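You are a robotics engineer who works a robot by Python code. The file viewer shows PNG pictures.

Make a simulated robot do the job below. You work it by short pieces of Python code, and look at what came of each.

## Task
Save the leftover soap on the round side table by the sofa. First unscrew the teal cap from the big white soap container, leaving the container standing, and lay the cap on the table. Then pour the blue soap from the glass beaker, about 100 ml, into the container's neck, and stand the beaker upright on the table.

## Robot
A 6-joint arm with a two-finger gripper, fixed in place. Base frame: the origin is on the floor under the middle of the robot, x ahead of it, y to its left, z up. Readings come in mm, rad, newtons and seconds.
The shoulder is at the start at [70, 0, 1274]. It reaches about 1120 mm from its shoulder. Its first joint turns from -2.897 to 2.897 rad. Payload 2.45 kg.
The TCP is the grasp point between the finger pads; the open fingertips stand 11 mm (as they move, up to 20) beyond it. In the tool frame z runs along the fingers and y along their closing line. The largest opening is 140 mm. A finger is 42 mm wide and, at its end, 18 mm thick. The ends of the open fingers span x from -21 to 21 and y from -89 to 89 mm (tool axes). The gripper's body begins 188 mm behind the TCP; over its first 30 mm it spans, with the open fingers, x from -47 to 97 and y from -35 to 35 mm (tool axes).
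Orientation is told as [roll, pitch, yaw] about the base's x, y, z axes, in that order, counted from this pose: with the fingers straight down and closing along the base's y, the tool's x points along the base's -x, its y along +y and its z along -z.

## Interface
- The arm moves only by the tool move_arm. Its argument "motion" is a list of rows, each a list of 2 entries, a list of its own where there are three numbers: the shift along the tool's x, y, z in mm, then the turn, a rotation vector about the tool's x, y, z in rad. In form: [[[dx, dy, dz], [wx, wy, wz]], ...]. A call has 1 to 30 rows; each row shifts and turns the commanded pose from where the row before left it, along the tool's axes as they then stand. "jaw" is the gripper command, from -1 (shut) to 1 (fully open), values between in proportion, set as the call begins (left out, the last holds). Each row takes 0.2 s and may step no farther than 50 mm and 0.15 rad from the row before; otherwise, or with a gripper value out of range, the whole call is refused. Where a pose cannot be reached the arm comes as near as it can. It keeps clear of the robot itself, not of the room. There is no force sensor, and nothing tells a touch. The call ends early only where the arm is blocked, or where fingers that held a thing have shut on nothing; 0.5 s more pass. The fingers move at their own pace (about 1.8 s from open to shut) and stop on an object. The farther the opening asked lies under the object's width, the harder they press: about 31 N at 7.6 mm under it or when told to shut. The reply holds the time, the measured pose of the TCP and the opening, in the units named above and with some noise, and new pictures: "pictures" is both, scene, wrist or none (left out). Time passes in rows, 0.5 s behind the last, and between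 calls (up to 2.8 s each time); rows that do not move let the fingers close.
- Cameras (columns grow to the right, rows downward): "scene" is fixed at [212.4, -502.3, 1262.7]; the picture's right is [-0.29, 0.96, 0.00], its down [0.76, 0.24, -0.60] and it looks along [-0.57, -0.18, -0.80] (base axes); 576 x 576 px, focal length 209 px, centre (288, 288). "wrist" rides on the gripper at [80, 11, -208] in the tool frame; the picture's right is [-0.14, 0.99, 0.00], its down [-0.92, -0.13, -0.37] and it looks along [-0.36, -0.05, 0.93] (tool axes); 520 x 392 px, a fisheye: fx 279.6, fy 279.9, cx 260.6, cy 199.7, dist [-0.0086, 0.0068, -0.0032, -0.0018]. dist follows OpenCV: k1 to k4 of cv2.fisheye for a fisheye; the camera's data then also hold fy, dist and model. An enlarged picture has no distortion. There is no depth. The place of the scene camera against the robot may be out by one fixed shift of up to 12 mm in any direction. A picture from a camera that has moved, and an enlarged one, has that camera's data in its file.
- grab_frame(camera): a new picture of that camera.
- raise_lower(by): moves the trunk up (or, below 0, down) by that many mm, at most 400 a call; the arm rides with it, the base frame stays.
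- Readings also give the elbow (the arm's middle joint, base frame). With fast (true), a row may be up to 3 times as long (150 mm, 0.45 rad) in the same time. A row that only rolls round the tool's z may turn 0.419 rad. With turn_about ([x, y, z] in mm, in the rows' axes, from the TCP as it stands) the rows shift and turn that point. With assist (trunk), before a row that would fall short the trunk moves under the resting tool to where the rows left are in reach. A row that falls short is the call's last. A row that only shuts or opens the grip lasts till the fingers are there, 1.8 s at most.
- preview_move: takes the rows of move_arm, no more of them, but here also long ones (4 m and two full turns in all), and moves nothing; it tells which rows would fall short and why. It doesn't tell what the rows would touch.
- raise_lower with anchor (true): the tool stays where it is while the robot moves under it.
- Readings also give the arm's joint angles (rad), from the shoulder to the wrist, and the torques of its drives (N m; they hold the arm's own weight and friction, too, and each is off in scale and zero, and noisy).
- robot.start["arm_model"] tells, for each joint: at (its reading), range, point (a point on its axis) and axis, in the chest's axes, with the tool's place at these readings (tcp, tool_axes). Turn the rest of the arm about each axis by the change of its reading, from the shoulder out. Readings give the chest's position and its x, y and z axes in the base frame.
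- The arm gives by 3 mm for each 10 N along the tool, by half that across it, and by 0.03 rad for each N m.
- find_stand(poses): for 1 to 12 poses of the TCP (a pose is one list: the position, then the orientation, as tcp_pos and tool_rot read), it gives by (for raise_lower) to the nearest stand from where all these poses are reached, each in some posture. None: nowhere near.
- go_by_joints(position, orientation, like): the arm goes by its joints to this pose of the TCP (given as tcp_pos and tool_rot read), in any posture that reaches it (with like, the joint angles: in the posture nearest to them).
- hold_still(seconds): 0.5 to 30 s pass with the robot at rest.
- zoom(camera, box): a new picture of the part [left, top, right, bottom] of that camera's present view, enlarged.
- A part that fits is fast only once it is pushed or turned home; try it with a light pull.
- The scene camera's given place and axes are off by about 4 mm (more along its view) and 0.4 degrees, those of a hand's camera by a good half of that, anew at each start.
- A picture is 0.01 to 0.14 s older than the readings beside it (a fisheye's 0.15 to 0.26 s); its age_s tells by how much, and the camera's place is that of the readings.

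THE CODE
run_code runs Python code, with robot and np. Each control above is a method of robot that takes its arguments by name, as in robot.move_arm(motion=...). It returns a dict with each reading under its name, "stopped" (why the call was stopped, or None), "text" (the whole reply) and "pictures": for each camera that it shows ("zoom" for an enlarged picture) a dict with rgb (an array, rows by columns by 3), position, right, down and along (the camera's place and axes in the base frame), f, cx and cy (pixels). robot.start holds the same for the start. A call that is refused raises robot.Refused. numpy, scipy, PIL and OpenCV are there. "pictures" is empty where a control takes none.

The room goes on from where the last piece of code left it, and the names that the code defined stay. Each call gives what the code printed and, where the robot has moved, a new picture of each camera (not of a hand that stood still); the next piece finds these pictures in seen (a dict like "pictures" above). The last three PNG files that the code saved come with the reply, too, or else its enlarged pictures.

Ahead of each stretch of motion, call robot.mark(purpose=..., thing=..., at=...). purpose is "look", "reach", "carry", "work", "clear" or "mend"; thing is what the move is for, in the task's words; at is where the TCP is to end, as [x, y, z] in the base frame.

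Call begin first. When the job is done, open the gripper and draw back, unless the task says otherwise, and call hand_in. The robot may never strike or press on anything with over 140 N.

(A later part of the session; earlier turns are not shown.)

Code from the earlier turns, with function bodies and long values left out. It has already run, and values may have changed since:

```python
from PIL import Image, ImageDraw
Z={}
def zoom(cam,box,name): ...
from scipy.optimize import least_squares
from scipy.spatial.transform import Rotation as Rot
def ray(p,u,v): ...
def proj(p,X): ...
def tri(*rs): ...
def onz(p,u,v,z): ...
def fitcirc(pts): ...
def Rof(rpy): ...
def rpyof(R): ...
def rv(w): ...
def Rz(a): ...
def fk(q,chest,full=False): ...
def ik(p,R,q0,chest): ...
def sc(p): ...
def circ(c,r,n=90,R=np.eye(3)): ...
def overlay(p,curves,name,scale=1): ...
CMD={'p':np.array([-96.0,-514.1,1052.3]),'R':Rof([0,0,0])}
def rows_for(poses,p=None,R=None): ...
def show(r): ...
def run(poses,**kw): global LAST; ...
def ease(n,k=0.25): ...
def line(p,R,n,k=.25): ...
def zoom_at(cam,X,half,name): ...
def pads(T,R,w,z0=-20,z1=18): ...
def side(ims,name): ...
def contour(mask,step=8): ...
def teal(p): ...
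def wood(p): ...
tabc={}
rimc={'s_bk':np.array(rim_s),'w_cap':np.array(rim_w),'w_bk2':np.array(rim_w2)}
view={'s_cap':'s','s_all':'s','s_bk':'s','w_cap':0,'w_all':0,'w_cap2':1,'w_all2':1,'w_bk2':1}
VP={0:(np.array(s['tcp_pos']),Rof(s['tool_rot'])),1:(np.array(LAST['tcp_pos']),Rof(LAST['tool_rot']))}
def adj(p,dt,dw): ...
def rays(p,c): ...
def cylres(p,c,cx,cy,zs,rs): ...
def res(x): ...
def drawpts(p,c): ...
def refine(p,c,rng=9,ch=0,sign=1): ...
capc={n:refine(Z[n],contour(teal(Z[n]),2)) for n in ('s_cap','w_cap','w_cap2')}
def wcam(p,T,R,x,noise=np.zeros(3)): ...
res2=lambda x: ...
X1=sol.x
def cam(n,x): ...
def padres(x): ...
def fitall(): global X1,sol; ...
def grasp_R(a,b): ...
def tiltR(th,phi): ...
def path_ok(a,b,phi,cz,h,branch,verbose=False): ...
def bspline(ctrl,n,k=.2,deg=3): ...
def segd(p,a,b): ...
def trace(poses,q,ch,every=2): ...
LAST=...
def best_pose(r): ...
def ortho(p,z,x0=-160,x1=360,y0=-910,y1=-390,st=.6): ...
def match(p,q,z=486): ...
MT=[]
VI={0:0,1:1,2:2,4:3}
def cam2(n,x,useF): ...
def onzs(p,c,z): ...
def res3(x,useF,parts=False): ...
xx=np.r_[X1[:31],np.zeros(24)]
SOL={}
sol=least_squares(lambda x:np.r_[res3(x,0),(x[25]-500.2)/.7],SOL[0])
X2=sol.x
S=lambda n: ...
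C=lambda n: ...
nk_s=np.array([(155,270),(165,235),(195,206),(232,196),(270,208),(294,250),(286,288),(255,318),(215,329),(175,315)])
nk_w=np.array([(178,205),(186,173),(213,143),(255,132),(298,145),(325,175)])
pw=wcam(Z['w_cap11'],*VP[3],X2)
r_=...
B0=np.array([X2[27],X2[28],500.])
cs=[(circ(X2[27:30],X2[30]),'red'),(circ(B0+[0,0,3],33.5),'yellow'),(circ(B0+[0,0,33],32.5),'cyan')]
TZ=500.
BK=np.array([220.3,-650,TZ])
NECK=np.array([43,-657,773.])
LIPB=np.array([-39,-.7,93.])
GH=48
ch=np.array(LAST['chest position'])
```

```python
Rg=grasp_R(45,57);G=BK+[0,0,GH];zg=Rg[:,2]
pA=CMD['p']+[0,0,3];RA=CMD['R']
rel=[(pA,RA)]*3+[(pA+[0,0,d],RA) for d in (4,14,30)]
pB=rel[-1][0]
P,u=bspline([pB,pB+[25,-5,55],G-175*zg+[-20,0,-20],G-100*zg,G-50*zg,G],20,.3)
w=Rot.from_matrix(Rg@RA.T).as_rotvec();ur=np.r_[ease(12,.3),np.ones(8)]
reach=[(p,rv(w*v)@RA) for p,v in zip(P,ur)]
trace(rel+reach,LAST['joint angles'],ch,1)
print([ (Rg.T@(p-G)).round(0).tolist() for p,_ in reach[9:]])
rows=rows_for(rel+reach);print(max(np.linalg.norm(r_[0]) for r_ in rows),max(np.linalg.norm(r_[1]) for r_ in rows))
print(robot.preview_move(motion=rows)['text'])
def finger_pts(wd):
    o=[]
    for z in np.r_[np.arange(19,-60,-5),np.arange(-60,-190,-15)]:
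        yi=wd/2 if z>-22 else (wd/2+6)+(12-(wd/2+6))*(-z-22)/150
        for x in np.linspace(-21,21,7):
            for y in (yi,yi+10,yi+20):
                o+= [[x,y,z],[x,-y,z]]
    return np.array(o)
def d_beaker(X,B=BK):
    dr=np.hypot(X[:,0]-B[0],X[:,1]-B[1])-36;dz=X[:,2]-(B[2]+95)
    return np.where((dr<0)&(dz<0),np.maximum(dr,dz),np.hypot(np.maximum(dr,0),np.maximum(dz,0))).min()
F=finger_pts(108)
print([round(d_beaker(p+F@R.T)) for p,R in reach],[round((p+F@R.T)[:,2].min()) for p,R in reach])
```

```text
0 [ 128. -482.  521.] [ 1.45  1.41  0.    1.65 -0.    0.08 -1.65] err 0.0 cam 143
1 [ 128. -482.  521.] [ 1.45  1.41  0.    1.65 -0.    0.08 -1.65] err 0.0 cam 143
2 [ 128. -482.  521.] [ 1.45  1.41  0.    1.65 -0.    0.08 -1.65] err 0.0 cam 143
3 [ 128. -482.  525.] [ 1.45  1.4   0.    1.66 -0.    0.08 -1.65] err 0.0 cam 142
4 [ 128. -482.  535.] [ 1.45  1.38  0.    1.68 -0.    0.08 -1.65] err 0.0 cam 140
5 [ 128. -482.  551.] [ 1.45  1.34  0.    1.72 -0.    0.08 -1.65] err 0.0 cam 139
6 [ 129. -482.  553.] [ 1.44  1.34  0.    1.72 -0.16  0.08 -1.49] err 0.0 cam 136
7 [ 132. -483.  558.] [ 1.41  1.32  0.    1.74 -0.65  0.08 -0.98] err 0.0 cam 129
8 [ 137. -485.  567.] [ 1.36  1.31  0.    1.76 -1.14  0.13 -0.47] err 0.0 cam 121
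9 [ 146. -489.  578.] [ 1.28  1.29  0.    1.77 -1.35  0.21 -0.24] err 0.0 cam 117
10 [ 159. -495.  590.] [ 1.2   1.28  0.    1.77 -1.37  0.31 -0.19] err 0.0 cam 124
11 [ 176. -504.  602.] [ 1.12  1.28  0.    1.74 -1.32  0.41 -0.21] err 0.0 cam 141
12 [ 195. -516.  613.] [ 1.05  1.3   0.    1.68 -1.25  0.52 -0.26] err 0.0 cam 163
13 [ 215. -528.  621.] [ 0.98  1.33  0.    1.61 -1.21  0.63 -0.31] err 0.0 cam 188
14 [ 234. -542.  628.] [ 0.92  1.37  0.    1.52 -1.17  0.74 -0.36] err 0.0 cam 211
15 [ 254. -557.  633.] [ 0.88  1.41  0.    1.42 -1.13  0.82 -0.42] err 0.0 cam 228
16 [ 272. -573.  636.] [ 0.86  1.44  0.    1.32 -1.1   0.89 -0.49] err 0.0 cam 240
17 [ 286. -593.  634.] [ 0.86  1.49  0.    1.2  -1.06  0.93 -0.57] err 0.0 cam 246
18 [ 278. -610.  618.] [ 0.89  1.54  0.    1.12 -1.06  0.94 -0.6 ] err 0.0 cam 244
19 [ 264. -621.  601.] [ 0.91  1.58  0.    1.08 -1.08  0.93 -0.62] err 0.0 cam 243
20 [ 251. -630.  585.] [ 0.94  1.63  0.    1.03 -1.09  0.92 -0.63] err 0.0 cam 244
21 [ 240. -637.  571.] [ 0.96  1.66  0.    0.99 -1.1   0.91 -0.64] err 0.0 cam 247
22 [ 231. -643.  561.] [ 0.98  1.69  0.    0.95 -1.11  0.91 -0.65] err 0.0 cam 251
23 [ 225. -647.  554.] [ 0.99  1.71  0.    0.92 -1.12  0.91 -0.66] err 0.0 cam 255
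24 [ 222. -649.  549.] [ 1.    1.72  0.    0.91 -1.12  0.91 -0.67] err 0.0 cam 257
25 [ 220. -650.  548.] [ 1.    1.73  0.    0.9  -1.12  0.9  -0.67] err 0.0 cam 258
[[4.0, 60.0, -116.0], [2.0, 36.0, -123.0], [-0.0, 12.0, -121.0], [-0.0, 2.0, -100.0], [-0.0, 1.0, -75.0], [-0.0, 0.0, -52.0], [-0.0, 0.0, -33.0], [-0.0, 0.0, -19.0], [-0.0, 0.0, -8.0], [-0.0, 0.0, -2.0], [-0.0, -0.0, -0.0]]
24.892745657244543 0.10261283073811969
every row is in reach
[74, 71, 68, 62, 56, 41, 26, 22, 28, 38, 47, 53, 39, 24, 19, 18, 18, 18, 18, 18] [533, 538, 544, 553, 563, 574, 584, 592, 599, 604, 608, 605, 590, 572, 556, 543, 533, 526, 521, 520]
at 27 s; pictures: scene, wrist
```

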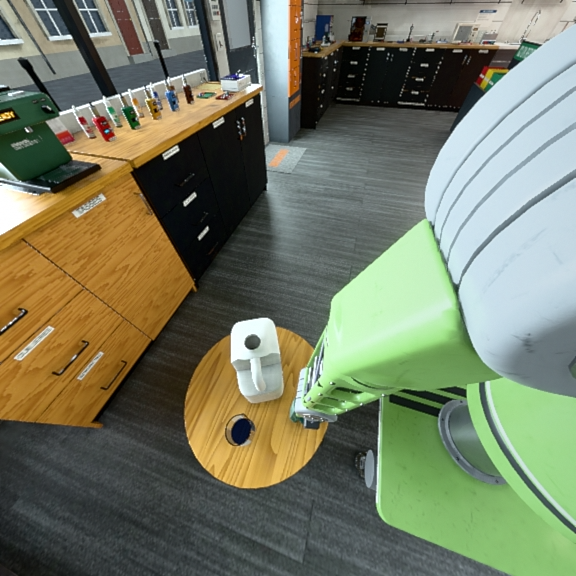

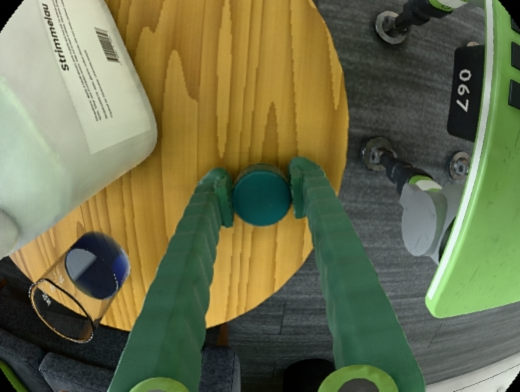

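```python
robot.mark(purpose='clear',thing='teal cap',at=(pA+[0,0,30]).tolist())
r=run([(pA,RA)]*2,jaw=108/70-1)
zoom('wrist',[160,90,360,290],'w_rel')
def pos_wrist(p,w3,q0,ch):
    def f(x): return fk(np.r_[x[0],x[1],0,x[2],w3],ch)[0]-p
    x=least_squares(f,np.array(q0)[[0,1,3]]).x;q=np.r_[x[0],x[1],0,x[2],w3]
    return q,Rot.from_matrix(fk(q,ch)[1]).as_matrix()
P,u=bspline([pA,pA+[0,0,35],pA+[5,0,85],G-150*zg+[-35,25,-15],G-115*zg,G-55*zg,G],22,.25)
i0,i1=2,15
qa,_=ik(P[i0],RA,LAST['joint angles'],ch);qb,_=ik(P[i1],Rg,[.9,1.5,0,1.1,-1.1,.9,-.6],ch)
reach=[];q=qa;ee=ease(i1-i0,.3)
for i,p in enumerate(P):
    if i<=i0: R=RA
    elif i>=i1: R=Rg
    else: q,R=pos_wrist(p,qa[4:]+(qb[4:]-qa[4:])*ee[i-i0-1],q,ch)
    reach.append((p,R))
trace(reach,LAST['joint angles'],ch,1)
rows=rows_for(reach);print(max(np.linalg.norm(r_[0]) for r_ in rows),max(np.linalg.norm(r_[1]) for r_ in rows))
print(robot.preview_move(motion=rows)['text'])
print([round(d_beaker(p+F@R.T)) for p,R in reach],[round((p+F@R.T)[:,2].min()) for p,R in reach])
JA=np.radians(26)
def d_jug(X):
    L=(X-[43,-657,0])@Rz(JA);r=np.hypot(L[:,0],L[:,1])
    q_=np.c_[abs(L[:,0])-75,abs(L[:,1])-45];dxy=np.linalg.norm(np.maximum(q_,0),axis=1)+np.minimum(q_.max(1),0)-20
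    f=lambda a,b:np.hypot(np.maximum(a,0),np.maximum(b,0))+np.minimum(np.maximum(a,b),0)
    body=f(dxy,L[:,2]-722);neck=f(r-22,L[:,2]-773)
    cone=np.maximum(((L[:,2]-760)+(r-22)*.75)/1.25,np.maximum(L[:,2]-773,dxy))
    a,b=np.array([25,0,742.]),np.array([78,0,722.]);t=np.clip((L-a)@(b-a)/((b-a)@(b-a)),0,1);hd=np.linalg.norm(L-a-np.outer(t,b-a),axis=1)-13
    return np.min([body,neck,cone,hd],0).min()
BODY=np.array([[x,y,z] for x in (-50,0,60,115) for y in (-40,0,40) for z in (-185,-240)])
print([round(d_jug(p+np.vstack([F,BODY])@R.T)) for p,R in reach])
```

```text
stopped None t 28.5 tcp [125.7, -483.8, 519.6] rot [0.0, -0.001, 0.203] grip 108.2
 q [1.456, 1.417, 0.0, 1.649, 0.017, 0.075, -1.677] tau [-0.18, -19.94, 0.55, -0.18, 0.09, 0.11, -0.05] chest [39.4, -0.4, 1195.1]
 err [-2.3 -1.8 -1.4] [ 0.    -0.001  0.003]
0 [ 128. -482.  523.] [ 1.45  1.41  0.    1.66 -0.    0.08 -1.65] err 0.0 cam 143
1 [ 128. -482.  529.] [ 1.45  1.39  0.    1.67 -0.    0.08 -1.65] err 0.0 cam 141
2 [ 128. -482.  539.] [ 1.45  1.37  0.    1.69 -0.    0.08 -1.65] err 0.0 cam 139
3 [ 130. -483.  554.] [ 1.45  1.34  0.    1.72 -0.02  0.09 -1.64] err 0.0 cam 138
4 [ 134. -485.  571.] [ 1.43  1.3   0.    1.73 -0.06  0.13 -1.59] err 0.0 cam 134
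5 [ 145. -491.  590.] [ 1.4   1.26  0.    1.73 -0.14  0.19 -1.52] err 0.0 cam 125
6 [ 161. -500.  603.] [ 1.35  1.25  0.    1.69 -0.24  0.27 -1.42] err 0.0 cam 112
7 [ 179. -510.  612.] [ 1.28  1.25  0.    1.63 -0.36  0.36 -1.3 ] err 0.0 cam 102
8 [ 197. -521.  619.] [ 1.21  1.26  0.    1.57 -0.48  0.46 -1.19] err 0.0 cam 109
9 [ 216. -533.  624.] [ 1.13  1.28  0.    1.51 -0.6   0.55 -1.07] err 0.0 cam 131
10 [ 234. -545.  628.] [ 1.06  1.32  0.    1.44 -0.72  0.64 -0.96] err 0.0 cam 157
11 [ 252. -559.  632.] [ 0.98  1.36  0.    1.38 -0.84  0.73 -0.85] err 0.0 cam 187
12 [ 269. -574.  633.] [ 0.92  1.41  0.    1.31 -0.94  0.82 -0.74] err 0.0 cam 213
13 [ 280. -592.  630.] [ 0.89  1.47  0.    1.23 -1.02  0.88 -0.67] err 0.0 cam 231
14 [ 275. -609.  616.] [ 0.89  1.53  0.    1.14 -1.07  0.91 -0.63] err 0.0 cam 239
15 [ 263. -620.  600.] [ 0.91  1.58  0.    1.08 -1.08  0.93 -0.61] err 0.0 cam 243
16 [ 251. -630.  584.] [ 0.94  1.63  0.    1.03 -1.09  0.92 -0.63] err 0.0 cam 244
17 [ 240. -637.  571.] [ 0.96  1.66  0.    0.99 -1.1   0.91 -0.64] err 0.0 cam 247
18 [ 231. -643.  561.] [ 0.98  1.69  0.    0.95 -1.11  0.91 -0.65] err 0.0 cam 251
19 [ 225. -647.  554.] [ 0.99  1.71  0.    0.92 -1.12  0.91 -0.66] err 0.0 cam 255
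20 [ 222. -649.  549.] [ 1.    1.72  0.    0.91 -1.12  0.91 -0.67] err 0.0 cam 257
21 [ 220. -650.  548.] [ 1.    1.73  0.    0.9  -1.12  0.9  -0.67] err 0.0 cam 258
22.549946816972977 0.1327172147766069
every row is in reach
[74, 74, 74, 73, 69, 61, 51, 37, 19, 10, 15, 26, 37, 44, 35, 23, 18, 18, 18, 18, 18, 18] [504, 510, 520, 534, 551, 568, 578, 584, 588, 591, 593, 596, 599, 598, 586, 572, 556, 543, 533, 526, 521, 520]
[18, 18, 19, 20, 24, 34, 47, 62, 76, 90, 98, 102, 106, 107, 96, 82, 66, 53, 43, 36, 32, 30]
at 28 s; pictures: scene, wrist, 095_zoom.png
```

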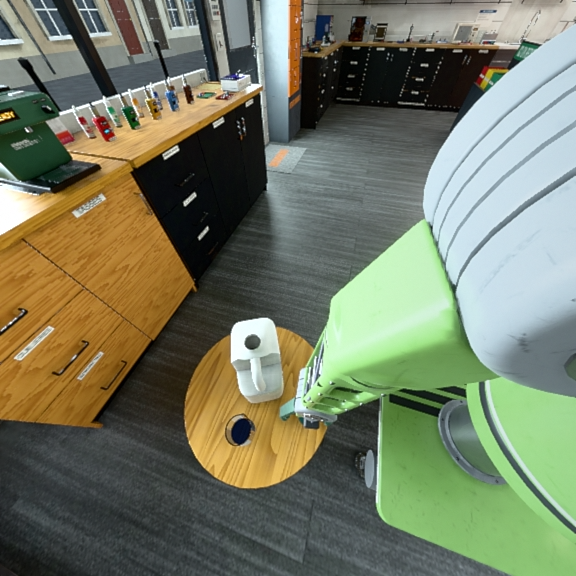

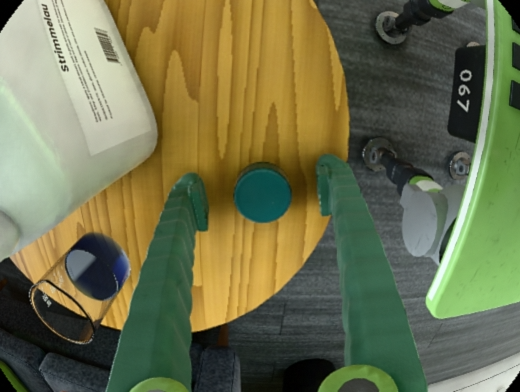

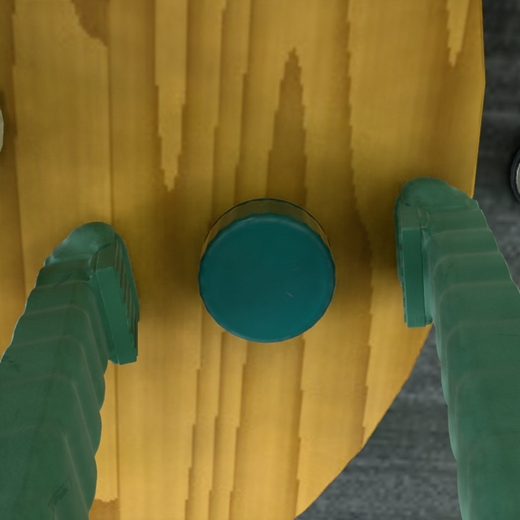

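```python
P,u=bspline([pA,pA+[0,0,35],pA+[10,5,100],G-150*zg+[-30,30,5],G-115*zg,G-55*zg,G],22,.25)
qa,_=ik(P[i0],RA,LAST['joint angles'],ch);qb,_=ik(P[i1],Rg,[.9,1.5,0,1.1,-1.1,.9,-.6],ch)
reach=[];q=qa
for i,p in enumerate(P):
    if i<=i0: R=RA
    elif i>=i1: R=Rg
    else: q,R=pos_wrist(p,qa[4:]+(qb[4:]-qa[4:])*ee[i-i0-1],q,ch)
    reach.append((p,R))
db=[round(d_beaker(p+F@R.T)) for p,R in reach];print(db)
assert min(db)>=17
robot.mark(purpose='reach',thing='glass beaker',at=G.tolist())
r=run(reach)
VP[5]=best_pose(LAST);print(VP[5][0])
zoom('wrist',[170,120,360,310],'w_g');zoom('scene',[200,390,290,480],'s_g')
cs=[(circ(X2[27:30],X2[30]),'red'),(circ(BK+[0,0,3],33.5),'yellow'),(circ(BK+[0,0,33],32.5),'cyan'),(pads(*VP[5],108),'magenta')]
side([overlay(wcam(Z['w_g'],*VP[5],X2),cs,None),overlay(S('s_g'),cs,None)],'o.png')
```

```text
[74, 74, 74, 73, 70, 66, 58, 44, 30, 27, 32, 42, 51, 51, 39, 25, 19, 18, 18, 18, 18, 18]
stopped None t 33.1 tcp [216.9, -653.0, 546.7] rot [0.0, 0.786, 0.57] grip 108.2
 q [1.002, 1.738, 0.0, 0.885, -1.114, 0.909, -0.677] tau [-0.58, -22.68, 0.46, -4.47, -0.94, 1.16, 0.03] chest [39.3, -0.3, 1195.1]
 err [-3.4 -3.  -1.3] [-0.     0.001 -0.006]
[ 217.102 -652.853  546.714]
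at 33 s; pictures: scene, wrist, o.png
```

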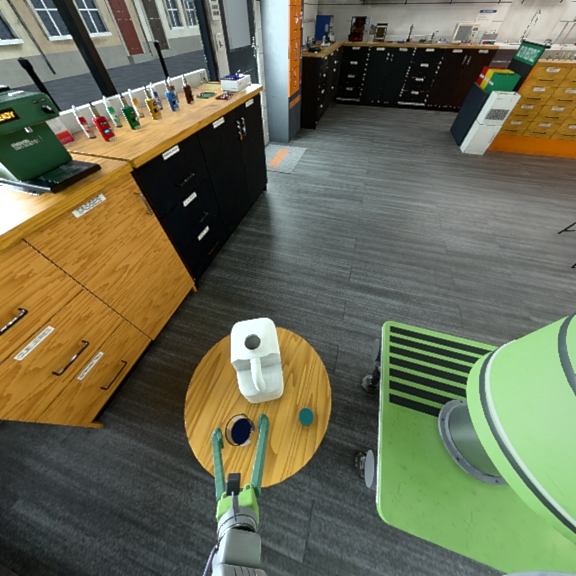

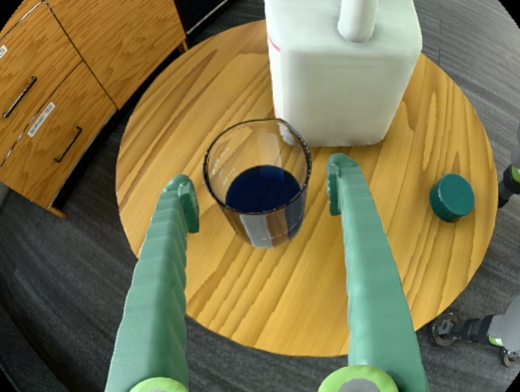

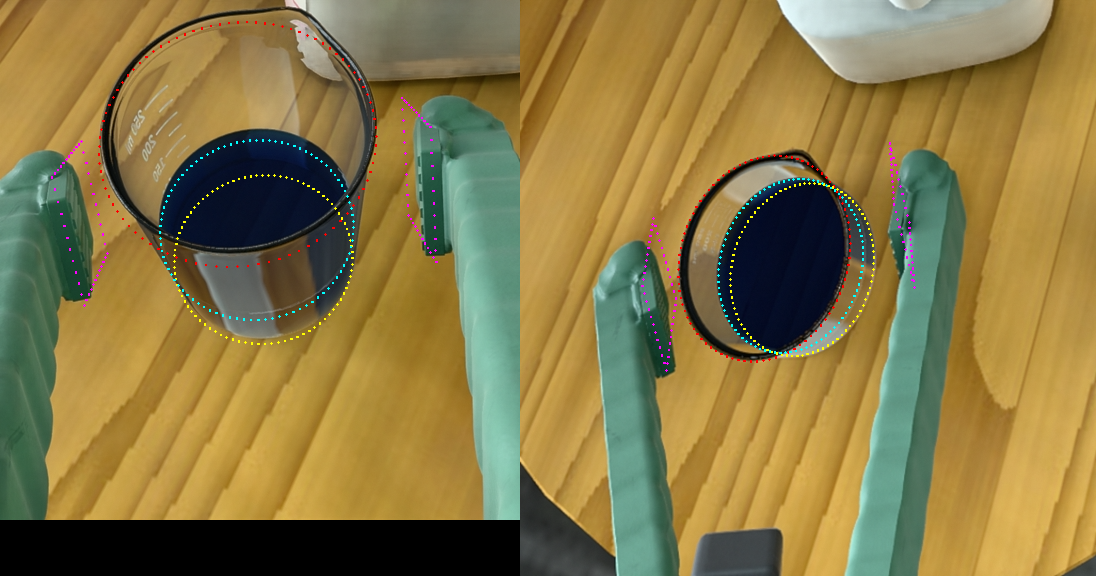

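```python
print(VP[5][1].T@(Z['w_g']['position']-VP[5][0]),VP[5][1].T@Z['w_g']['along'])
r=run([(CMD['p'],CMD['R'])]*2,jaw=-1)
VP[6]=best_pose(LAST);print(VP[6][0])
zoom('wrist',[185,105,335,255],'w_g2');zoom('wrist',[110,0,500,390],'w_all6');zoom('scene',[200,390,290,480],'s_g2')
print(VP[6][1].T@(Z['w_g2']['position']-VP[6][0]),VP[6][1].T@Z['w_g2']['along'])
```

```text
[  78.451   12.276 -208.835] [-0.366 -0.051  0.929]
stopped None t 34.9 tcp [217.0, -652.9, 546.8] rot [-0.001, 0.788, 0.572] grip 74.8
 q [1.002, 1.738, 0.0, 0.888, -1.117, 0.908, -0.674] tau [-0.5, -22.37, 0.7, -4.7, -0.8, 1.23, 0.02] chest [39.4, -0.3, 1195.1]
 err [-3.3 -2.9 -1.2] [-0.002  0.002 -0.003]
[ 216.913 -652.496  546.505]
[  79.26    11.415 -208.166] [-0.366 -0.051  0.929]
at 35 s; pictures: scene, wrist, 103_zoom.png, 104_zoom.png, 105_zoom.png
```

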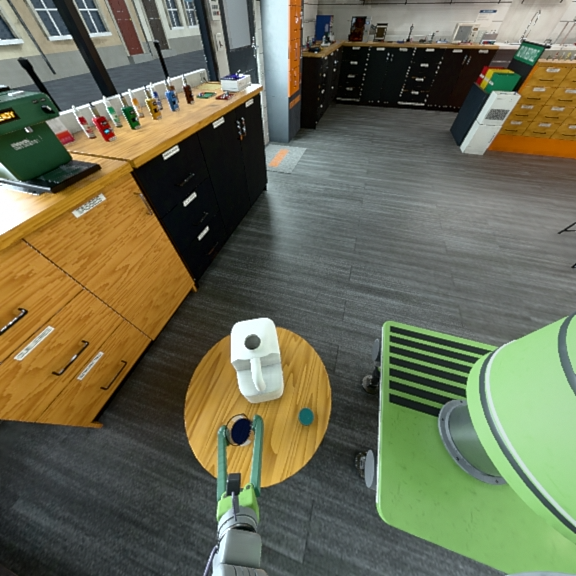

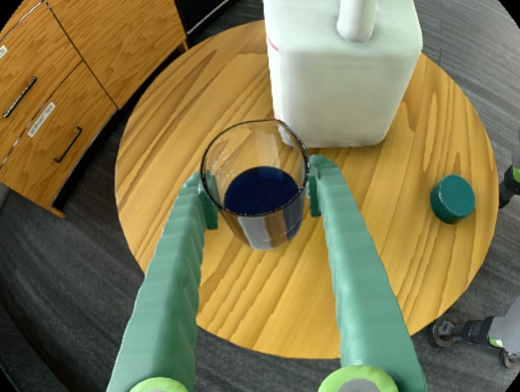

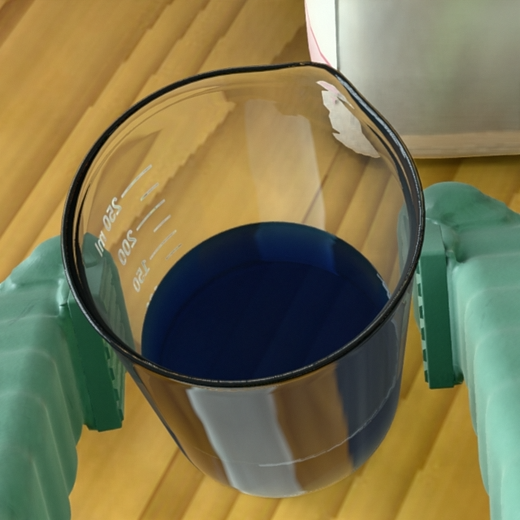

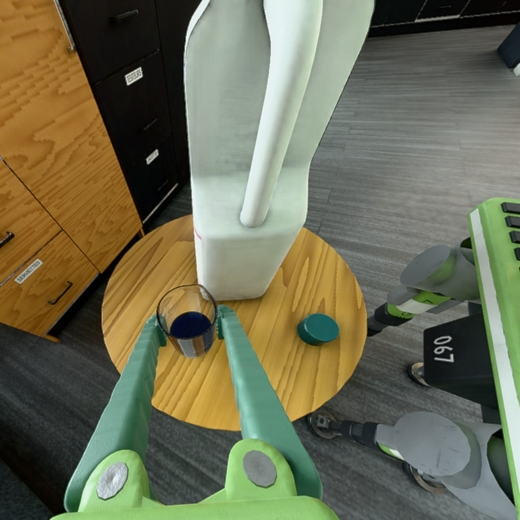

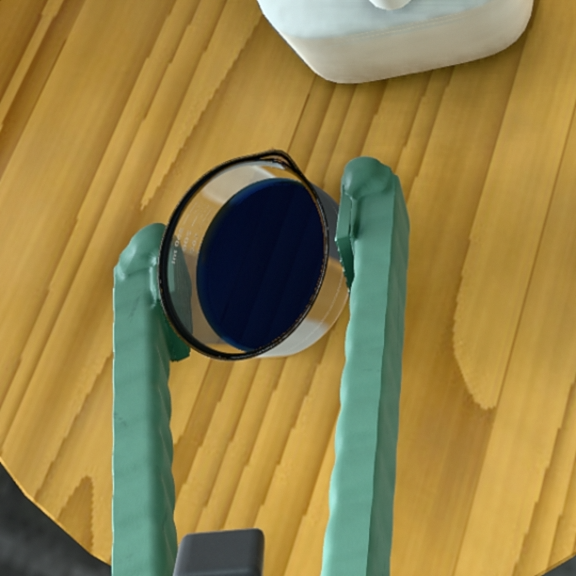

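```python
zoom('wrist',[185,165,260,240],'w_l');zoom('wrist',[270,150,345,225],'w_r');zoom('scene',[212,408,272,468],'s_g3')
side([Image.fromarray(Z[n]['rgb']).point(lambda v:int(255*(v/255)**.7)) for n in ('w_l','w_r','s_g3')],'o.png')
rim6=np.array([(62,235),(73,182),(110,125),(160,89),(215,69),(395,133),(419,180),(424,235),(400,300),(350,350),(290,378),(225,387),(160,375),(105,339),(73,290)])
rim6s=np.array([(158,272),(168,225),(200,180),(240,158),(318,200),(329,245),(318,295),(280,342),(228,361),(178,330)])
for nm,p in (('rep',Z['w_g2']),('cal',wcam(Z['w_g2'],*VP[6],X2))):
    for z in (590,594,598): print(nm,z,np.array(fitcirc(onzs(p,rim6,z))))
print(np.array(fitcirc(onzs(S('s_g2'),rim6s,594))))
```

```text
rep 590 [ 212.85  -654.37    37.248    0.214]
rep 594 [ 214.727 -652.833   36.314    0.209]
rep 598 [ 216.604 -651.297   35.379    0.203]
cal 590 [ 216.548 -653.605   36.778    0.22 ]
cal 594 [ 218.436 -652.068   35.843    0.215]
cal 598 [ 220.323 -650.531   34.908    0.209]
[ 220.363 -650.355   34.978    0.337]
at 35 s; pictures: o.png
```

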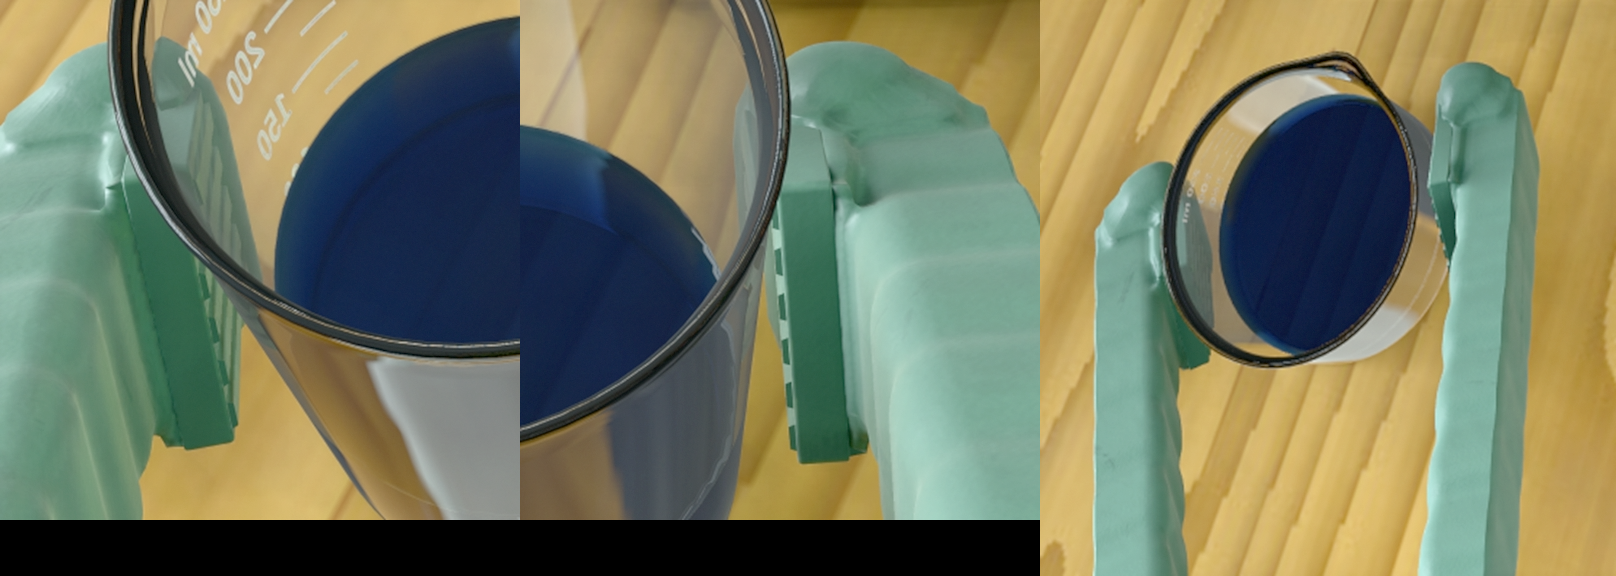

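```python
CMD['p']=np.array([217.0,-652.8,546.6]);G0=CMD['p'].copy()
robot.mark(purpose='carry',thing='glass beaker',at=[110,-657,800])
poses=line(G0+[0,0,30],Rg,4,.4)
r=run(poses)
zoom('wrist',[185,105,335,255],'w_g3');zoom('scene',[200,390,290,480],'s_g4')
side([drawpts(Z['w_g3'],rim6),Image.fromarray(Z['s_g4']['rgb'])],'o.png')
```

```text
stopped None t 36.1 tcp [218.5, -651.4, 578.5] rot [-0.001, 0.788, 0.572] grip 74.8
 q [1.0, 1.649, 0.0, 1.002, -1.134, 0.897, -0.644] tau [0.29, -23.21, 0.71, -5.54, -1.07, 1.96, -0.03] chest [39.4, -0.3, 1195.1]
 err [1.5 1.4 1.9] [-0.002  0.002 -0.003]
at 36 s; pictures: scene, wrist, o.png
```

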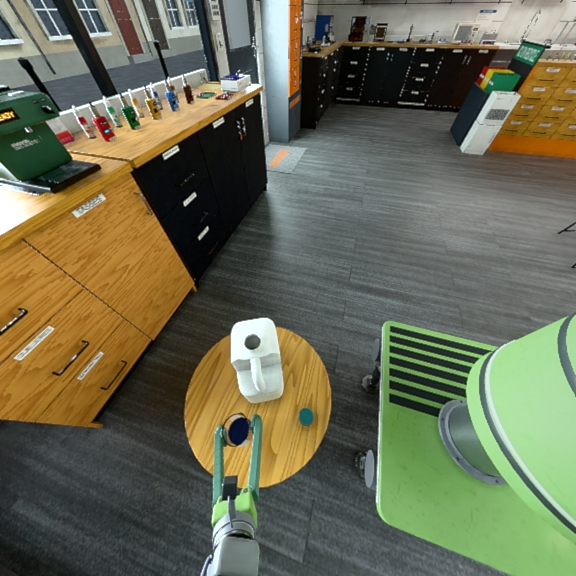

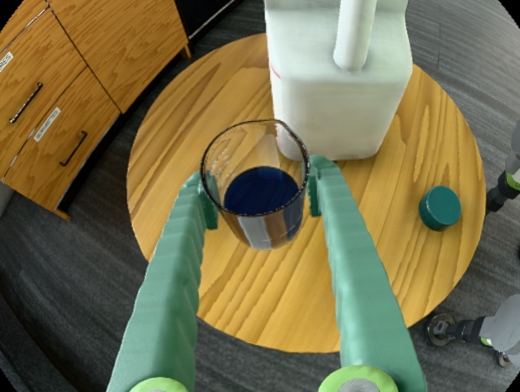

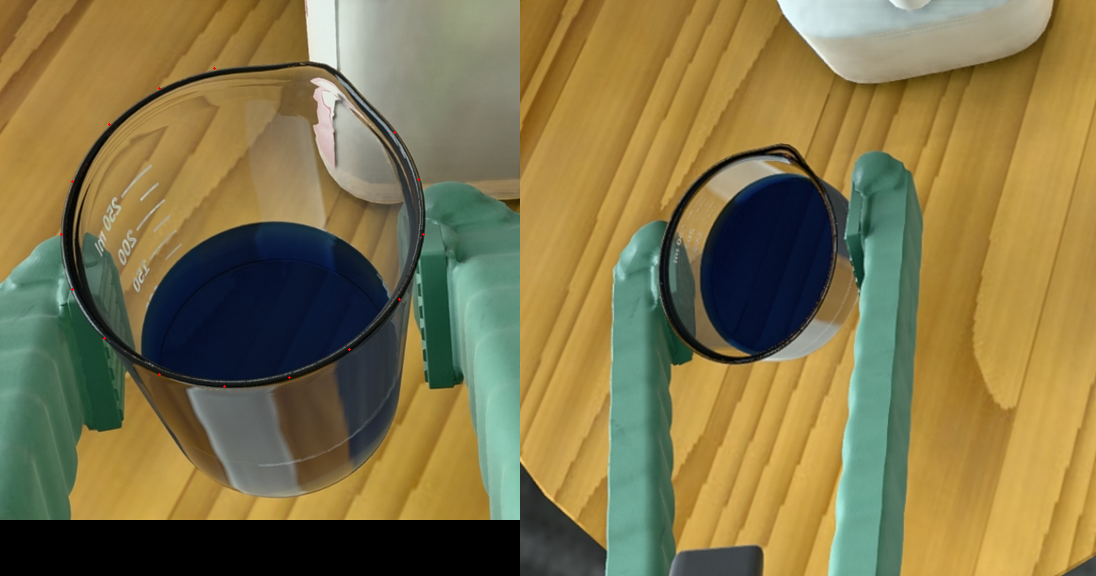

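```python
CMD['p']=CMD['p']+[.8,.7,.9];G0=G0+[.8,.7,.9]
RIM=np.array([2.4,1.4,48.]);LIP=RIM+[-39,-.7,-1.2]
pc=wcam(Z['w_g2'],*VP[6],X2);print('spout rel rim',onz(pc,326,64,594.7)-[219.2,-651.4,595.7])
BKP=np.vstack([circ(RIM-[0,0,h],34.3 if h else 35.5,37) for h in np.linspace(0,94.5,20)]+[[LIP],[LIP+[2,0,-4]]])@Rg
def fpts2():
    o=[]
    for z in np.r_[np.arange(17,-60,-5),np.arange(-60,-190,-15)]:
        yi=37.4+.15*z+(5 if z<-24 else 0)
        for x in np.linspace(-21,21,7):
            for y in (yi,yi+9,yi+19): o+=[[x,y,z],[x,-y,z]]
    return np.array(o)
F2=fpts2()
xs,ys=np.meshgrid(np.linspace(-32.7,32.7,201),np.linspace(-32.7,32.7,201));ins=np.hypot(xs,ys)<32.7
def vol(th,rl=36):
    t=np.radians(th);return (np.clip(91.5-(xs+rl)*np.tan(t),0,93)*ins).sum()*(65.4/200)**2/1000
print([(t,round(vol(t)),round(vol(t,32.7))) for t in range(50,90,3)])
def pour_pose(th,back,up,phi=0,lat=0):
    M=tiltR(th,phi);return NECK+Rz(np.radians(phi))@[back,lat,up]-M@LIP,M@Rg
for phi in (-10,0,10):
  for th,back,up in ((48,18,32),(55,10,22),(60,7,17),(65,7,15),(75,7,12),(90,5,10),(105,3,10),(120,2,10)):
    p,R=pour_pose(th,back,up,phi);print(phi,th,back,up,'beaker',round(d_jug(p+BKP@R.T),1),'fingers',round(d_jug(p+F2@R.T),1),'body',round(d_jug(p+BODY@R.T)))
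pe,Re=pour_pose(48,18,34)
p0=CMD['p']
P,u=bspline([p0,p0+[0,0,90],[205,-652,775],[150,-655,815],pe],30,.2)
j0=10
qa,_=ik(P[j0],Rg,LAST['joint angles'],ch);qb,e=ik(pe,Re,[1.55,.95,0,1.8,-1.5,-.15,-.4],ch);print(qa,qb,e)
carry=[];q=qa;ee=ease(29-j0,.25)
for i,p in enumerate(P):
    if i<=j0: R=Rg
    elif i==29: R=Re
    else: q,R=pos_wrist(p,qa[4:]+(qb[4:]-qa[4:])*ee[i-j0-1],q,ch)
    carry.append((p,R))
Q=trace(carry,LAST['joint angles'],ch,1)
for p,R in carry[8:]:
    a=R@Rg.T@[0,0,1];print(round(np.degrees(np.arccos(min(1,a[2])))),round(np.degrees(np.arctan2(-a[1],-a[0]))),round(d_jug(p+BKP@R.T)),round(d_jug(p+F2@R.T)),end=' | ')
rows=rows_for(carry);print(max(np.linalg.norm(r_[0]) for r_ in rows),max(np.linalg.norm(r_[1]) for r_ in rows))
print(robot.preview_move(motion=rows)['text'])
```

```text
spout rel rim [-39.806  -0.671  -1.   ]
[(50, 163, 176), (53, 147, 162), (56, 129, 145), (59, 111, 127), (62, 93, 109), (65, 77, 93), (68, 62, 77), (71, 48, 62), (74, 35, 48), (77, 23, 35), (80, 14, 24), (83, 6, 14), (86, 1, 6), (89, 0, 1)]
-10 48 18 32 beaker 24.1 fingers 15.6 body 193
-10 55 10 22 beaker 15.9 fingers 8.6 body 181
-10 60 7 17 beaker 12.1 fingers 6.4 body 175
-10 65 7 15 beaker 12.0 fingers 7.3 body 172
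-10 75 7 12 beaker 12.0 fingers 11.4 body 165
-10 90 5 10 beaker 10.0 fingers 20.7 body 142
-10 105 3 10 beaker 10.0 fingers 28.3 body 114
-10 120 2 10 beaker 10.0 fingers 32.0 body 86
0 48 18 32 beaker 24.1 fingers 17.8 body 193
0 55 10 22 beaker 15.9 fingers 11.6 body 181
0 60 7 17 beaker 12.1 fingers 9.4 body 175
0 65 7 15 beaker 12.0 fingers 10.5 body 172
0 75 7 12 beaker 12.0 fingers 13.4 body 165
0 90 5 10 beaker 10.0 fingers 21.7 body 137
0 105 3 10 beaker 10.0 fingers 28.3 body 107
0 120 2 10 beaker 10.0 fingers 32.0 body 82
10 48 18 32 beaker 19.0 fingers 19.4 body 193
10 55 10 22 beaker 15.9 fingers 12.4 body 181
10 60 7 17 beaker 12.1 fingers 10.5 body 175
10 65 7 15 beaker 12.0 fingers 12.4 body 172
10 75 7 12 beaker 12.0 fingers 17.1 body 165
10 90 5 10 beaker 10.0 fingers 24.9 body 134
10 105 3 10 beaker 10.0 fingers 28.3 body 104
10 120 2 10 beaker 10.0 fingers 32.0 body 78
[ 1.008  1.41   0.     1.264 -1.157  0.882 -0.623] [ 1.554  0.873  0.     1.856 -1.659 -0.123 -0.271] 2.2595365810578856e-07
0 [ 218. -652.  578.] [ 1.    1.64  0.    1.01 -1.14  0.89 -0.65] err 0.0 cam 230
1 [ 218. -652.  581.] [ 1.    1.63  0.    1.02 -1.14  0.89 -0.64] err 0.0 cam 228
2 [ 218. -652.  586.] [ 1.    1.62  0.    1.04 -1.14  0.89 -0.64] err 0.0 cam 224
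3 [ 218. -652.  593.] [ 1.    1.6   0.    1.06 -1.14  0.89 -0.64] err 0.0 cam 219
4 [ 218. -652.  602.] [ 1.    1.58  0.    1.08 -1.15  0.89 -0.63] err 0.0 cam 213
5 [ 217. -652.  613.] [ 1.    1.55  0.    1.12 -1.15  0.89 -0.63] err 0.0 cam 207
6 [ 217. -652.  624.] [ 1.    1.52  0.    1.15 -1.15  0.89 -0.63] err 0.0 cam 200
7 [ 217. -652.  636.] [ 1.    1.49  0.    1.18 -1.15  0.88 -0.62] err 0.0 cam 194
8 [ 216. -652.  647.] [ 1.01  1.47  0.    1.21 -1.16  0.88 -0.62] err 0.0 cam 190
9 [ 215. -652.  659.] [ 1.01  1.44  0.    1.24 -1.16  0.88 -0.62] err 0.0 cam 185
10 [ 214. -652.  671.] [ 1.01  1.41  0.    1.26 -1.16  0.88 -0.62] err 0.0 cam 182
11 [ 213. -652.  682.] [ 1.01  1.38  0.    1.3  -1.16  0.87 -0.62] err 0.0 cam 177
12 [ 212. -652.  694.] [ 1.02  1.34  0.    1.34 -1.17  0.85 -0.61] err 0.0 cam 171
13 [ 210. -652.  705.] [ 1.03  1.3   0.    1.4  -1.19  0.82 -0.6 ] err 0.0 cam 163
14 [ 208. -652.  717.] [ 1.05  1.25  0.    1.46 -1.22  0.76 -0.58] err 0.0 cam 150
15 [ 205. -652.  728.] [ 1.07  1.19  0.    1.53 -1.25  0.7  -0.56] err 0.0 cam 132
16 [ 202. -652.  739.] [ 1.1   1.14  0.    1.59 -1.28  0.63 -0.53] err 0.0 cam 115
17 [ 198. -653.  750.] [ 1.13  1.09  0.    1.65 -1.32  0.56 -0.51] err 0.0 cam 101
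18 [ 193. -653.  761.] [ 1.16  1.04  0.    1.7  -1.36  0.49 -0.48] err 0.0 cam 88
19 [ 187. -653.  771.] [ 1.2   1.    0.    1.74 -1.39  0.41 -0.46] err 0.0 cam 76
20 [ 181. -653.  781.] [ 1.24  0.96  0.    1.78 -1.43  0.34 -0.43] err 0.0 cam 67
21 [ 173. -654.  790.] [ 1.28  0.92  0.    1.81 -1.46  0.27 -0.41] err 0.0 cam 63
22 [ 164. -654.  797.] [ 1.33  0.89  0.    1.84 -1.5   0.2  -0.39] err 0.0 cam 67
23 [ 154. -655.  803.] [ 1.38  0.87  0.    1.86 -1.53  0.13 -0.36] err 0.0 cam 78
24 [ 144. -656.  806.] [ 1.43  0.86  0.    1.87 -1.57  0.06 -0.34] err 0.0 cam 94
25 [ 135. -656.  806.] [ 1.47  0.86  0.    1.87 -1.6  -0.   -0.31] err 0.0 cam 111
26 [ 129. -657.  805.] [ 1.51  0.86  0.    1.87 -1.63 -0.06 -0.29] err 0.0 cam 126
27 [ 124. -657.  804.] [ 1.53  0.87  0.    1.86 -1.64 -0.09 -0.28] err 0.0 cam 136
28 [ 121. -658.  803.] [ 1.55  0.87  0.    1.86 -1.66 -0.12 -0.27] err 0.0 cam 143
29 [ 120. -658.  803.] [ 1.55  0.87  0.    1.86 -1.66 -0.12 -0.27] err 0.0 cam 145
0 -53 31 29 | 0 -53 30 28 | 0 -53 29 27 | 0 -3 29 26 | 1 1 30 24 | 3 2 28 22 | 5 3 26 19 | 8 3 24 16 | 11 3 23 16 | 15 3 23 20 | 18 3 22 22 | 21 2 22 24 | 25 2 22 28 | 29 1 22 31 | 32 1 23 33 | 36 1 26 33 | 39 0 28 31 | 42 0 28 27 | 45 0 28 24 | 47 0 27 22 | 48 0 26 20 | 48 0 26 19 | 11.66905526344653 0.061896103843941584
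every row is in reach
at 36 s; pictures: scene, wrist
```

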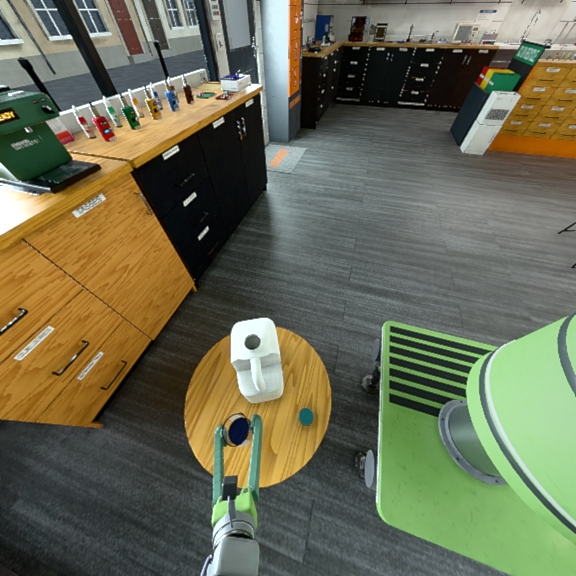

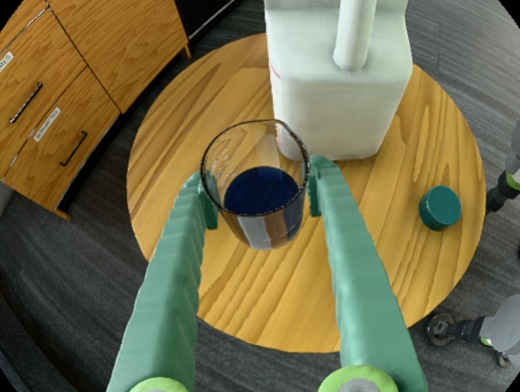

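```python
PHI=8
pe,Re=pour_pose(46,20,36,PHI)
N=26
P,u=bspline([p0,p0+[0,0,90],[205,-645,760],[155,-645,812],pe],N,.2)
def mk(j0,j1,P,Ra,Rb,qa0,qb0):
    qa,_=ik(P[j0],Ra,qa0,ch);qb,e=ik(P[j1],Rb,qb0,ch)
    out=[];q=qa;ee=ease(j1-j0,.25)
    for i,p in enumerate(P):
        if i<=j0: R=Ra
        elif i>=j1: R=Rb
        else: q,R=pos_wrist(p,qa[4:]+(qb[4:]-qa[4:])*ee[i-j0-1],q,ch)
        out.append((p,R))
    return out
carry=mk(2,21,P,Rg,Re,LAST['joint angles'],[1.55,.95,0,1.8,-1.5,-.15,-.4])
Q=trace(carry,LAST['joint angles'],ch,1)
for p,R in carry:
    a=R@Rg.T@[0,0,1];print(round(np.degrees(np.arccos(min(1,a[2])))),round(np.degrees(np.arctan2(-a[1],-a[0]))),round(d_jug(p+BKP@R.T)),round(d_jug(p+F2@R.T)),end=' | ')
rows=rows_for(carry);print(max(np.linalg.norm(r_[0]) for r_ in rows),max(np.linalg.norm(r_[1]) for r_ in rows))
print(robot.preview_move(motion=rows)['text'])
```

```text
0 [ 218. -652.  579.] [ 1.    1.64  0.    1.01 -1.14  0.89 -0.65] err 0.0 cam 230
1 [ 218. -652.  583.] [ 1.    1.63  0.    1.02 -1.14  0.89 -0.64] err 0.0 cam 227
2 [ 218. -652.  589.] [ 1.    1.61  0.    1.04 -1.14  0.89 -0.64] err 0.0 cam 222
3 [ 218. -652.  598.] [ 1.    1.59  0.    1.08 -1.15  0.88 -0.64] err 0.0 cam 215
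4 [ 217. -652.  609.] [ 1.01  1.55  0.    1.13 -1.16  0.86 -0.63] err 0.0 cam 203
5 [ 217. -652.  623.] [ 1.02  1.49  0.    1.2  -1.18  0.82 -0.62] err 0.0 cam 190
6 [ 217. -652.  636.] [ 1.03  1.44  0.    1.28 -1.21  0.77 -0.61] err 0.0 cam 176
7 [ 216. -651.  649.] [ 1.05  1.37  0.    1.36 -1.24  0.7  -0.59] err 0.0 cam 163
8 [ 215. -651.  662.] [ 1.08  1.31  0.    1.44 -1.28  0.63 -0.57] err 0.0 cam 149
9 [ 214. -650.  675.] [ 1.1   1.25  0.    1.51 -1.32  0.56 -0.55] err 0.0 cam 133
10 [ 212. -650.  688.] [ 1.13  1.2   0.    1.57 -1.36  0.49 -0.53] err 0.0 cam 111
11 [ 210. -649.  701.] [ 1.17  1.15  0.    1.63 -1.4   0.41 -0.51] err 0.0 cam 93
12 [ 207. -649.  714.] [ 1.2   1.1   0.    1.68 -1.43  0.34 -0.49] err 0.0 cam 79
13 [ 204. -648.  727.] [ 1.24  1.06  0.    1.72 -1.47  0.27 -0.47] err 0.0 cam 71
14 [ 200. -647.  740.] [ 1.28  1.02  0.    1.76 -1.51  0.2  -0.45] err 0.0 cam 66
15 [ 195. -647.  752.] [ 1.32  0.98  0.    1.79 -1.55  0.13 -0.43] err 0.0 cam 68
16 [ 189. -646.  764.] [ 1.36  0.95  0.    1.82 -1.59  0.05 -0.41] err 0.0 cam 75
17 [ 182. -646.  775.] [ 1.41  0.92  0.    1.84 -1.62 -0.01 -0.39] err 0.0 cam 87
18 [ 174. -646.  785.] [ 1.44  0.9   0.    1.85 -1.65 -0.07 -0.38] err 0.0 cam 101
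19 [ 164. -645.  794.] [ 1.48  0.88  0.    1.86 -1.67 -0.1  -0.37] err 0.0 cam 113
20 [ 153. -646.  801.] [ 1.51  0.87  0.    1.87 -1.68 -0.13 -0.36] err 0.0 cam 125
21 [ 142. -646.  804.] [ 1.53  0.86  0.    1.88 -1.69 -0.13 -0.36] err 0.0 cam 134
22 [ 133. -646.  805.] [ 1.54  0.86  0.    1.88 -1.7  -0.14 -0.36] err 0.0 cam 141
23 [ 126. -646.  804.] [ 1.55  0.86  0.    1.88 -1.7  -0.15 -0.37] err 0.0 cam 146
24 [ 123. -647.  803.] [ 1.56  0.86  0.    1.88 -1.7  -0.15 -0.38] err 0.0 cam 149
25 [ 121. -647.  803.] [ 1.56  0.86  0.    1.88 -1.7  -0.15 -0.38] err 0.0 cam 150
0 -53 33 30 | 0 -53 33 30 | 0 -53 33 30 | 0 52 32 30 | 1 36 32 29 | 2 29 30 28 | 4 24 28 27 | 7 21 25 25 | 10 19 22 23 | 13 18 19 22 | 16 16 15 20 | 20 15 16 19 | 23 15 19 17 | 27 14 20 15 | 30 13 22 13 | 34 13 24 10 | 37 12 27 14 | 40 11 29 15 | 43 11 31 19 | 45 10 32 23 | 46 9 30 26 | 46 8 28 27 | 46 8 27 26 | 46 8 25 24 | 46 8 22 23 | 46 8 21 22 | 13.233410895363509 0.061400902613072385
every row is in reach
at 36 s; pictures: scene, wrist
```

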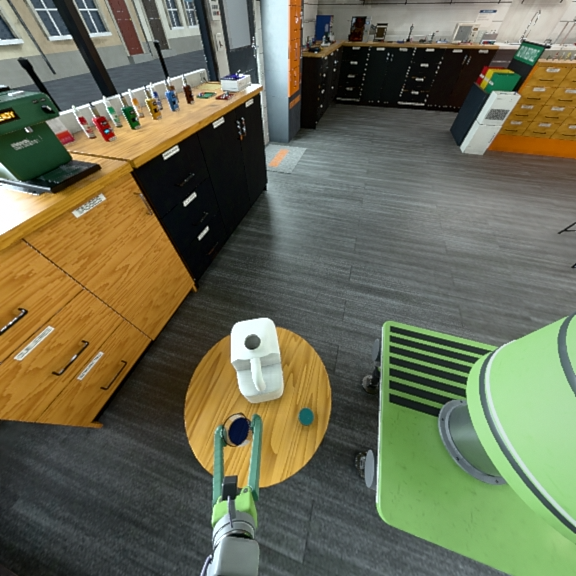

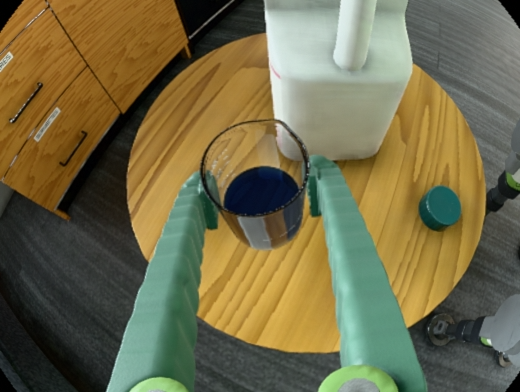

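```python
P,u=bspline([p0,p0+[0,0,70],[218,-612,775],[165,-600,822],pe],N,.2)
carry=mk(8,N-1,P,Rg,Re,LAST['joint angles'],[1.55,.95,0,1.8,-1.5,-.15,-.4])
Q=trace(carry,LAST['joint angles'],ch,1)
cl=[]
for p,R in carry:
    a=R@Rg.T@[0,0,1];cl.append(min(d_jug(p+BKP@R.T),d_jug(p+F2@R.T)));print(round(np.degrees(np.arccos(min(1,a[2])))),round(np.degrees(np.arctan2(-a[1],-a[0]))),round(cl[-1]),end=' | ')
rows=rows_for(carry);print(max(np.linalg.norm(r_[0]) for r_ in rows),max(np.linalg.norm(r_[1]) for r_ in rows))
t=robot.preview_move(motion=rows)['text'];print(t)
if min(cl)>=15 and t=='every row is in reach' and abs(np.diff(Q,axis=0)).max()<.15:
    robot.mark(purpose='carry',thing='glass beaker',at=pe.tolist())
    r=run(carry+carry[-1:])
    VP[7]=best_pose(LAST);print(VP[7][0])
    zoom('wrist',[185,105,335,255],'w_p1');zoom_at('wrist',NECK+[10,0,15],55,'w_n1');zoom('scene',[215,315,315,415],'s_p1')
    side([drawpts(Z['w_p1'],rim6),Image.fromarray(Z['w_n1']['rgb']),Image.fromarray(Z['s_p1']['rgb'])],'o.png')
```

```text
0 [ 218. -652.  579.] [ 1.    1.64  0.    1.01 -1.14  0.89 -0.65] err 0.0 cam 230
1 [ 218. -652.  583.] [ 1.    1.63  0.    1.03 -1.14  0.89 -0.64] err 0.0 cam 226
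2 [ 218. -652.  590.] [ 1.    1.61  0.    1.05 -1.14  0.89 -0.64] err 0.0 cam 221
3 [ 218. -651.  600.] [ 1.    1.58  0.    1.08 -1.15  0.89 -0.63] err 0.0 cam 214
4 [ 218. -650.  613.] [ 1.    1.55  0.    1.12 -1.15  0.89 -0.62] err 0.0 cam 207
5 [ 218. -649.  628.] [ 1.    1.51  0.    1.17 -1.16  0.88 -0.62] err 0.0 cam 199
6 [ 217. -647.  642.] [ 1.    1.47  0.    1.21 -1.16  0.88 -0.61] err 0.0 cam 193
7 [ 217. -644.  657.] [ 1.    1.43  0.    1.26 -1.16  0.88 -0.6 ] err 0.0 cam 188
8 [ 216. -641.  671.] [ 1.    1.4   0.    1.3  -1.17  0.88 -0.59] err 0.0 cam 185
9 [ 216. -638.  686.] [ 1.    1.36  0.    1.35 -1.17  0.87 -0.59] err 0.0 cam 181
10 [ 214. -635.  700.] [ 1.    1.31  0.    1.41 -1.19  0.84 -0.59] err 0.0 cam 175
11 [ 213. -631.  714.] [ 1.01  1.25  0.    1.49 -1.21  0.79 -0.58] err 0.0 cam 167
12 [ 211. -627.  729.] [ 1.03  1.18  0.    1.57 -1.24  0.73 -0.56] err 0.0 cam 150
13 [ 208. -623.  742.] [ 1.06  1.11  0.    1.66 -1.29  0.65 -0.55] err 0.0 cam 133
14 [ 204. -619.  756.] [ 1.09  1.05  0.    1.73 -1.33  0.57 -0.53] err 0.0 cam 120
15 [ 199. -615.  770.] [ 1.13  0.99  0.    1.8  -1.37  0.49 -0.51] err 0.0 cam 107
16 [ 193. -612.  782.] [ 1.17  0.93  0.    1.86 -1.41  0.4  -0.5 ] err 0.0 cam 95
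17 [ 184. -610.  794.] [ 1.22  0.88  0.    1.9  -1.45  0.32 -0.48] err 0.0 cam 85
18 [ 173. -611.  803.] [ 1.28  0.84  0.    1.94 -1.5   0.24 -0.46] err 0.0 cam 80
19 [ 160. -616.  809.] [ 1.34  0.83  0.    1.95 -1.54  0.16 -0.45] err 0.0 cam 83
20 [ 147. -623.  809.] [ 1.41  0.82  0.    1.94 -1.58  0.08 -0.43] err 0.0 cam 95
21 [ 137. -631.  808.] [ 1.46  0.83  0.    1.93 -1.62  0.   -0.41] err 0.0 cam 112
22 [ 130. -638.  806.] [ 1.51  0.84  0.    1.91 -1.66 -0.06 -0.4 ] err 0.0 cam 128
23 [ 125. -643.  804.] [ 1.54  0.85  0.    1.89 -1.68 -0.11 -0.39] err 0.0 cam 140
24 [ 122. -646.  803.] [ 1.56  0.86  0.    1.88 -1.7  -0.14 -0.38] err 0.0 cam 148
25 [ 121. -647.  803.] [ 1.56  0.86  0.    1.88 -1.7  -0.15 -0.38] err 0.0 cam 150
0 -53 30 | 0 -53 30 | 0 -53 30 | 0 -53 31 | 0 -53 31 | 0 -53 32 | 0 -53 32 | 0 -53 33 | 0 -53 34 | 0 54 34 | 1 34 34 | 3 27 33 | 6 23 32 | 9 20 33 | 13 18 38 | 16 17 43 | 20 16 45 | 24 14 45 | 28 13 44 | 32 11 39 | 35 10 34 | 39 9 28 | 42 8 25 | 44 8 23 | 46 8 22 | 46 8 21 | 14.79885792102606 0.06807922679922268
every row is in reach
stopped None t 41.7 tcp [120.7, -644.5, 803.0] rot [-0.406, 0.063, 0.535] grip 74.8
 q [1.564, 0.864, 0.0, 1.881, -1.651, -0.148, -0.431] tau [0.08, -20.09, 0.36, -4.95, 0.28, -0.43, 0.0] chest [39.1, -0.4, 1195.1]
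 err [-0.717  2.186  0.182] [-0.001 -0.003 -0.001]
[ 120.523 -645.511  802.824]
at 42 s; pictures: scene, wrist, o.png
```

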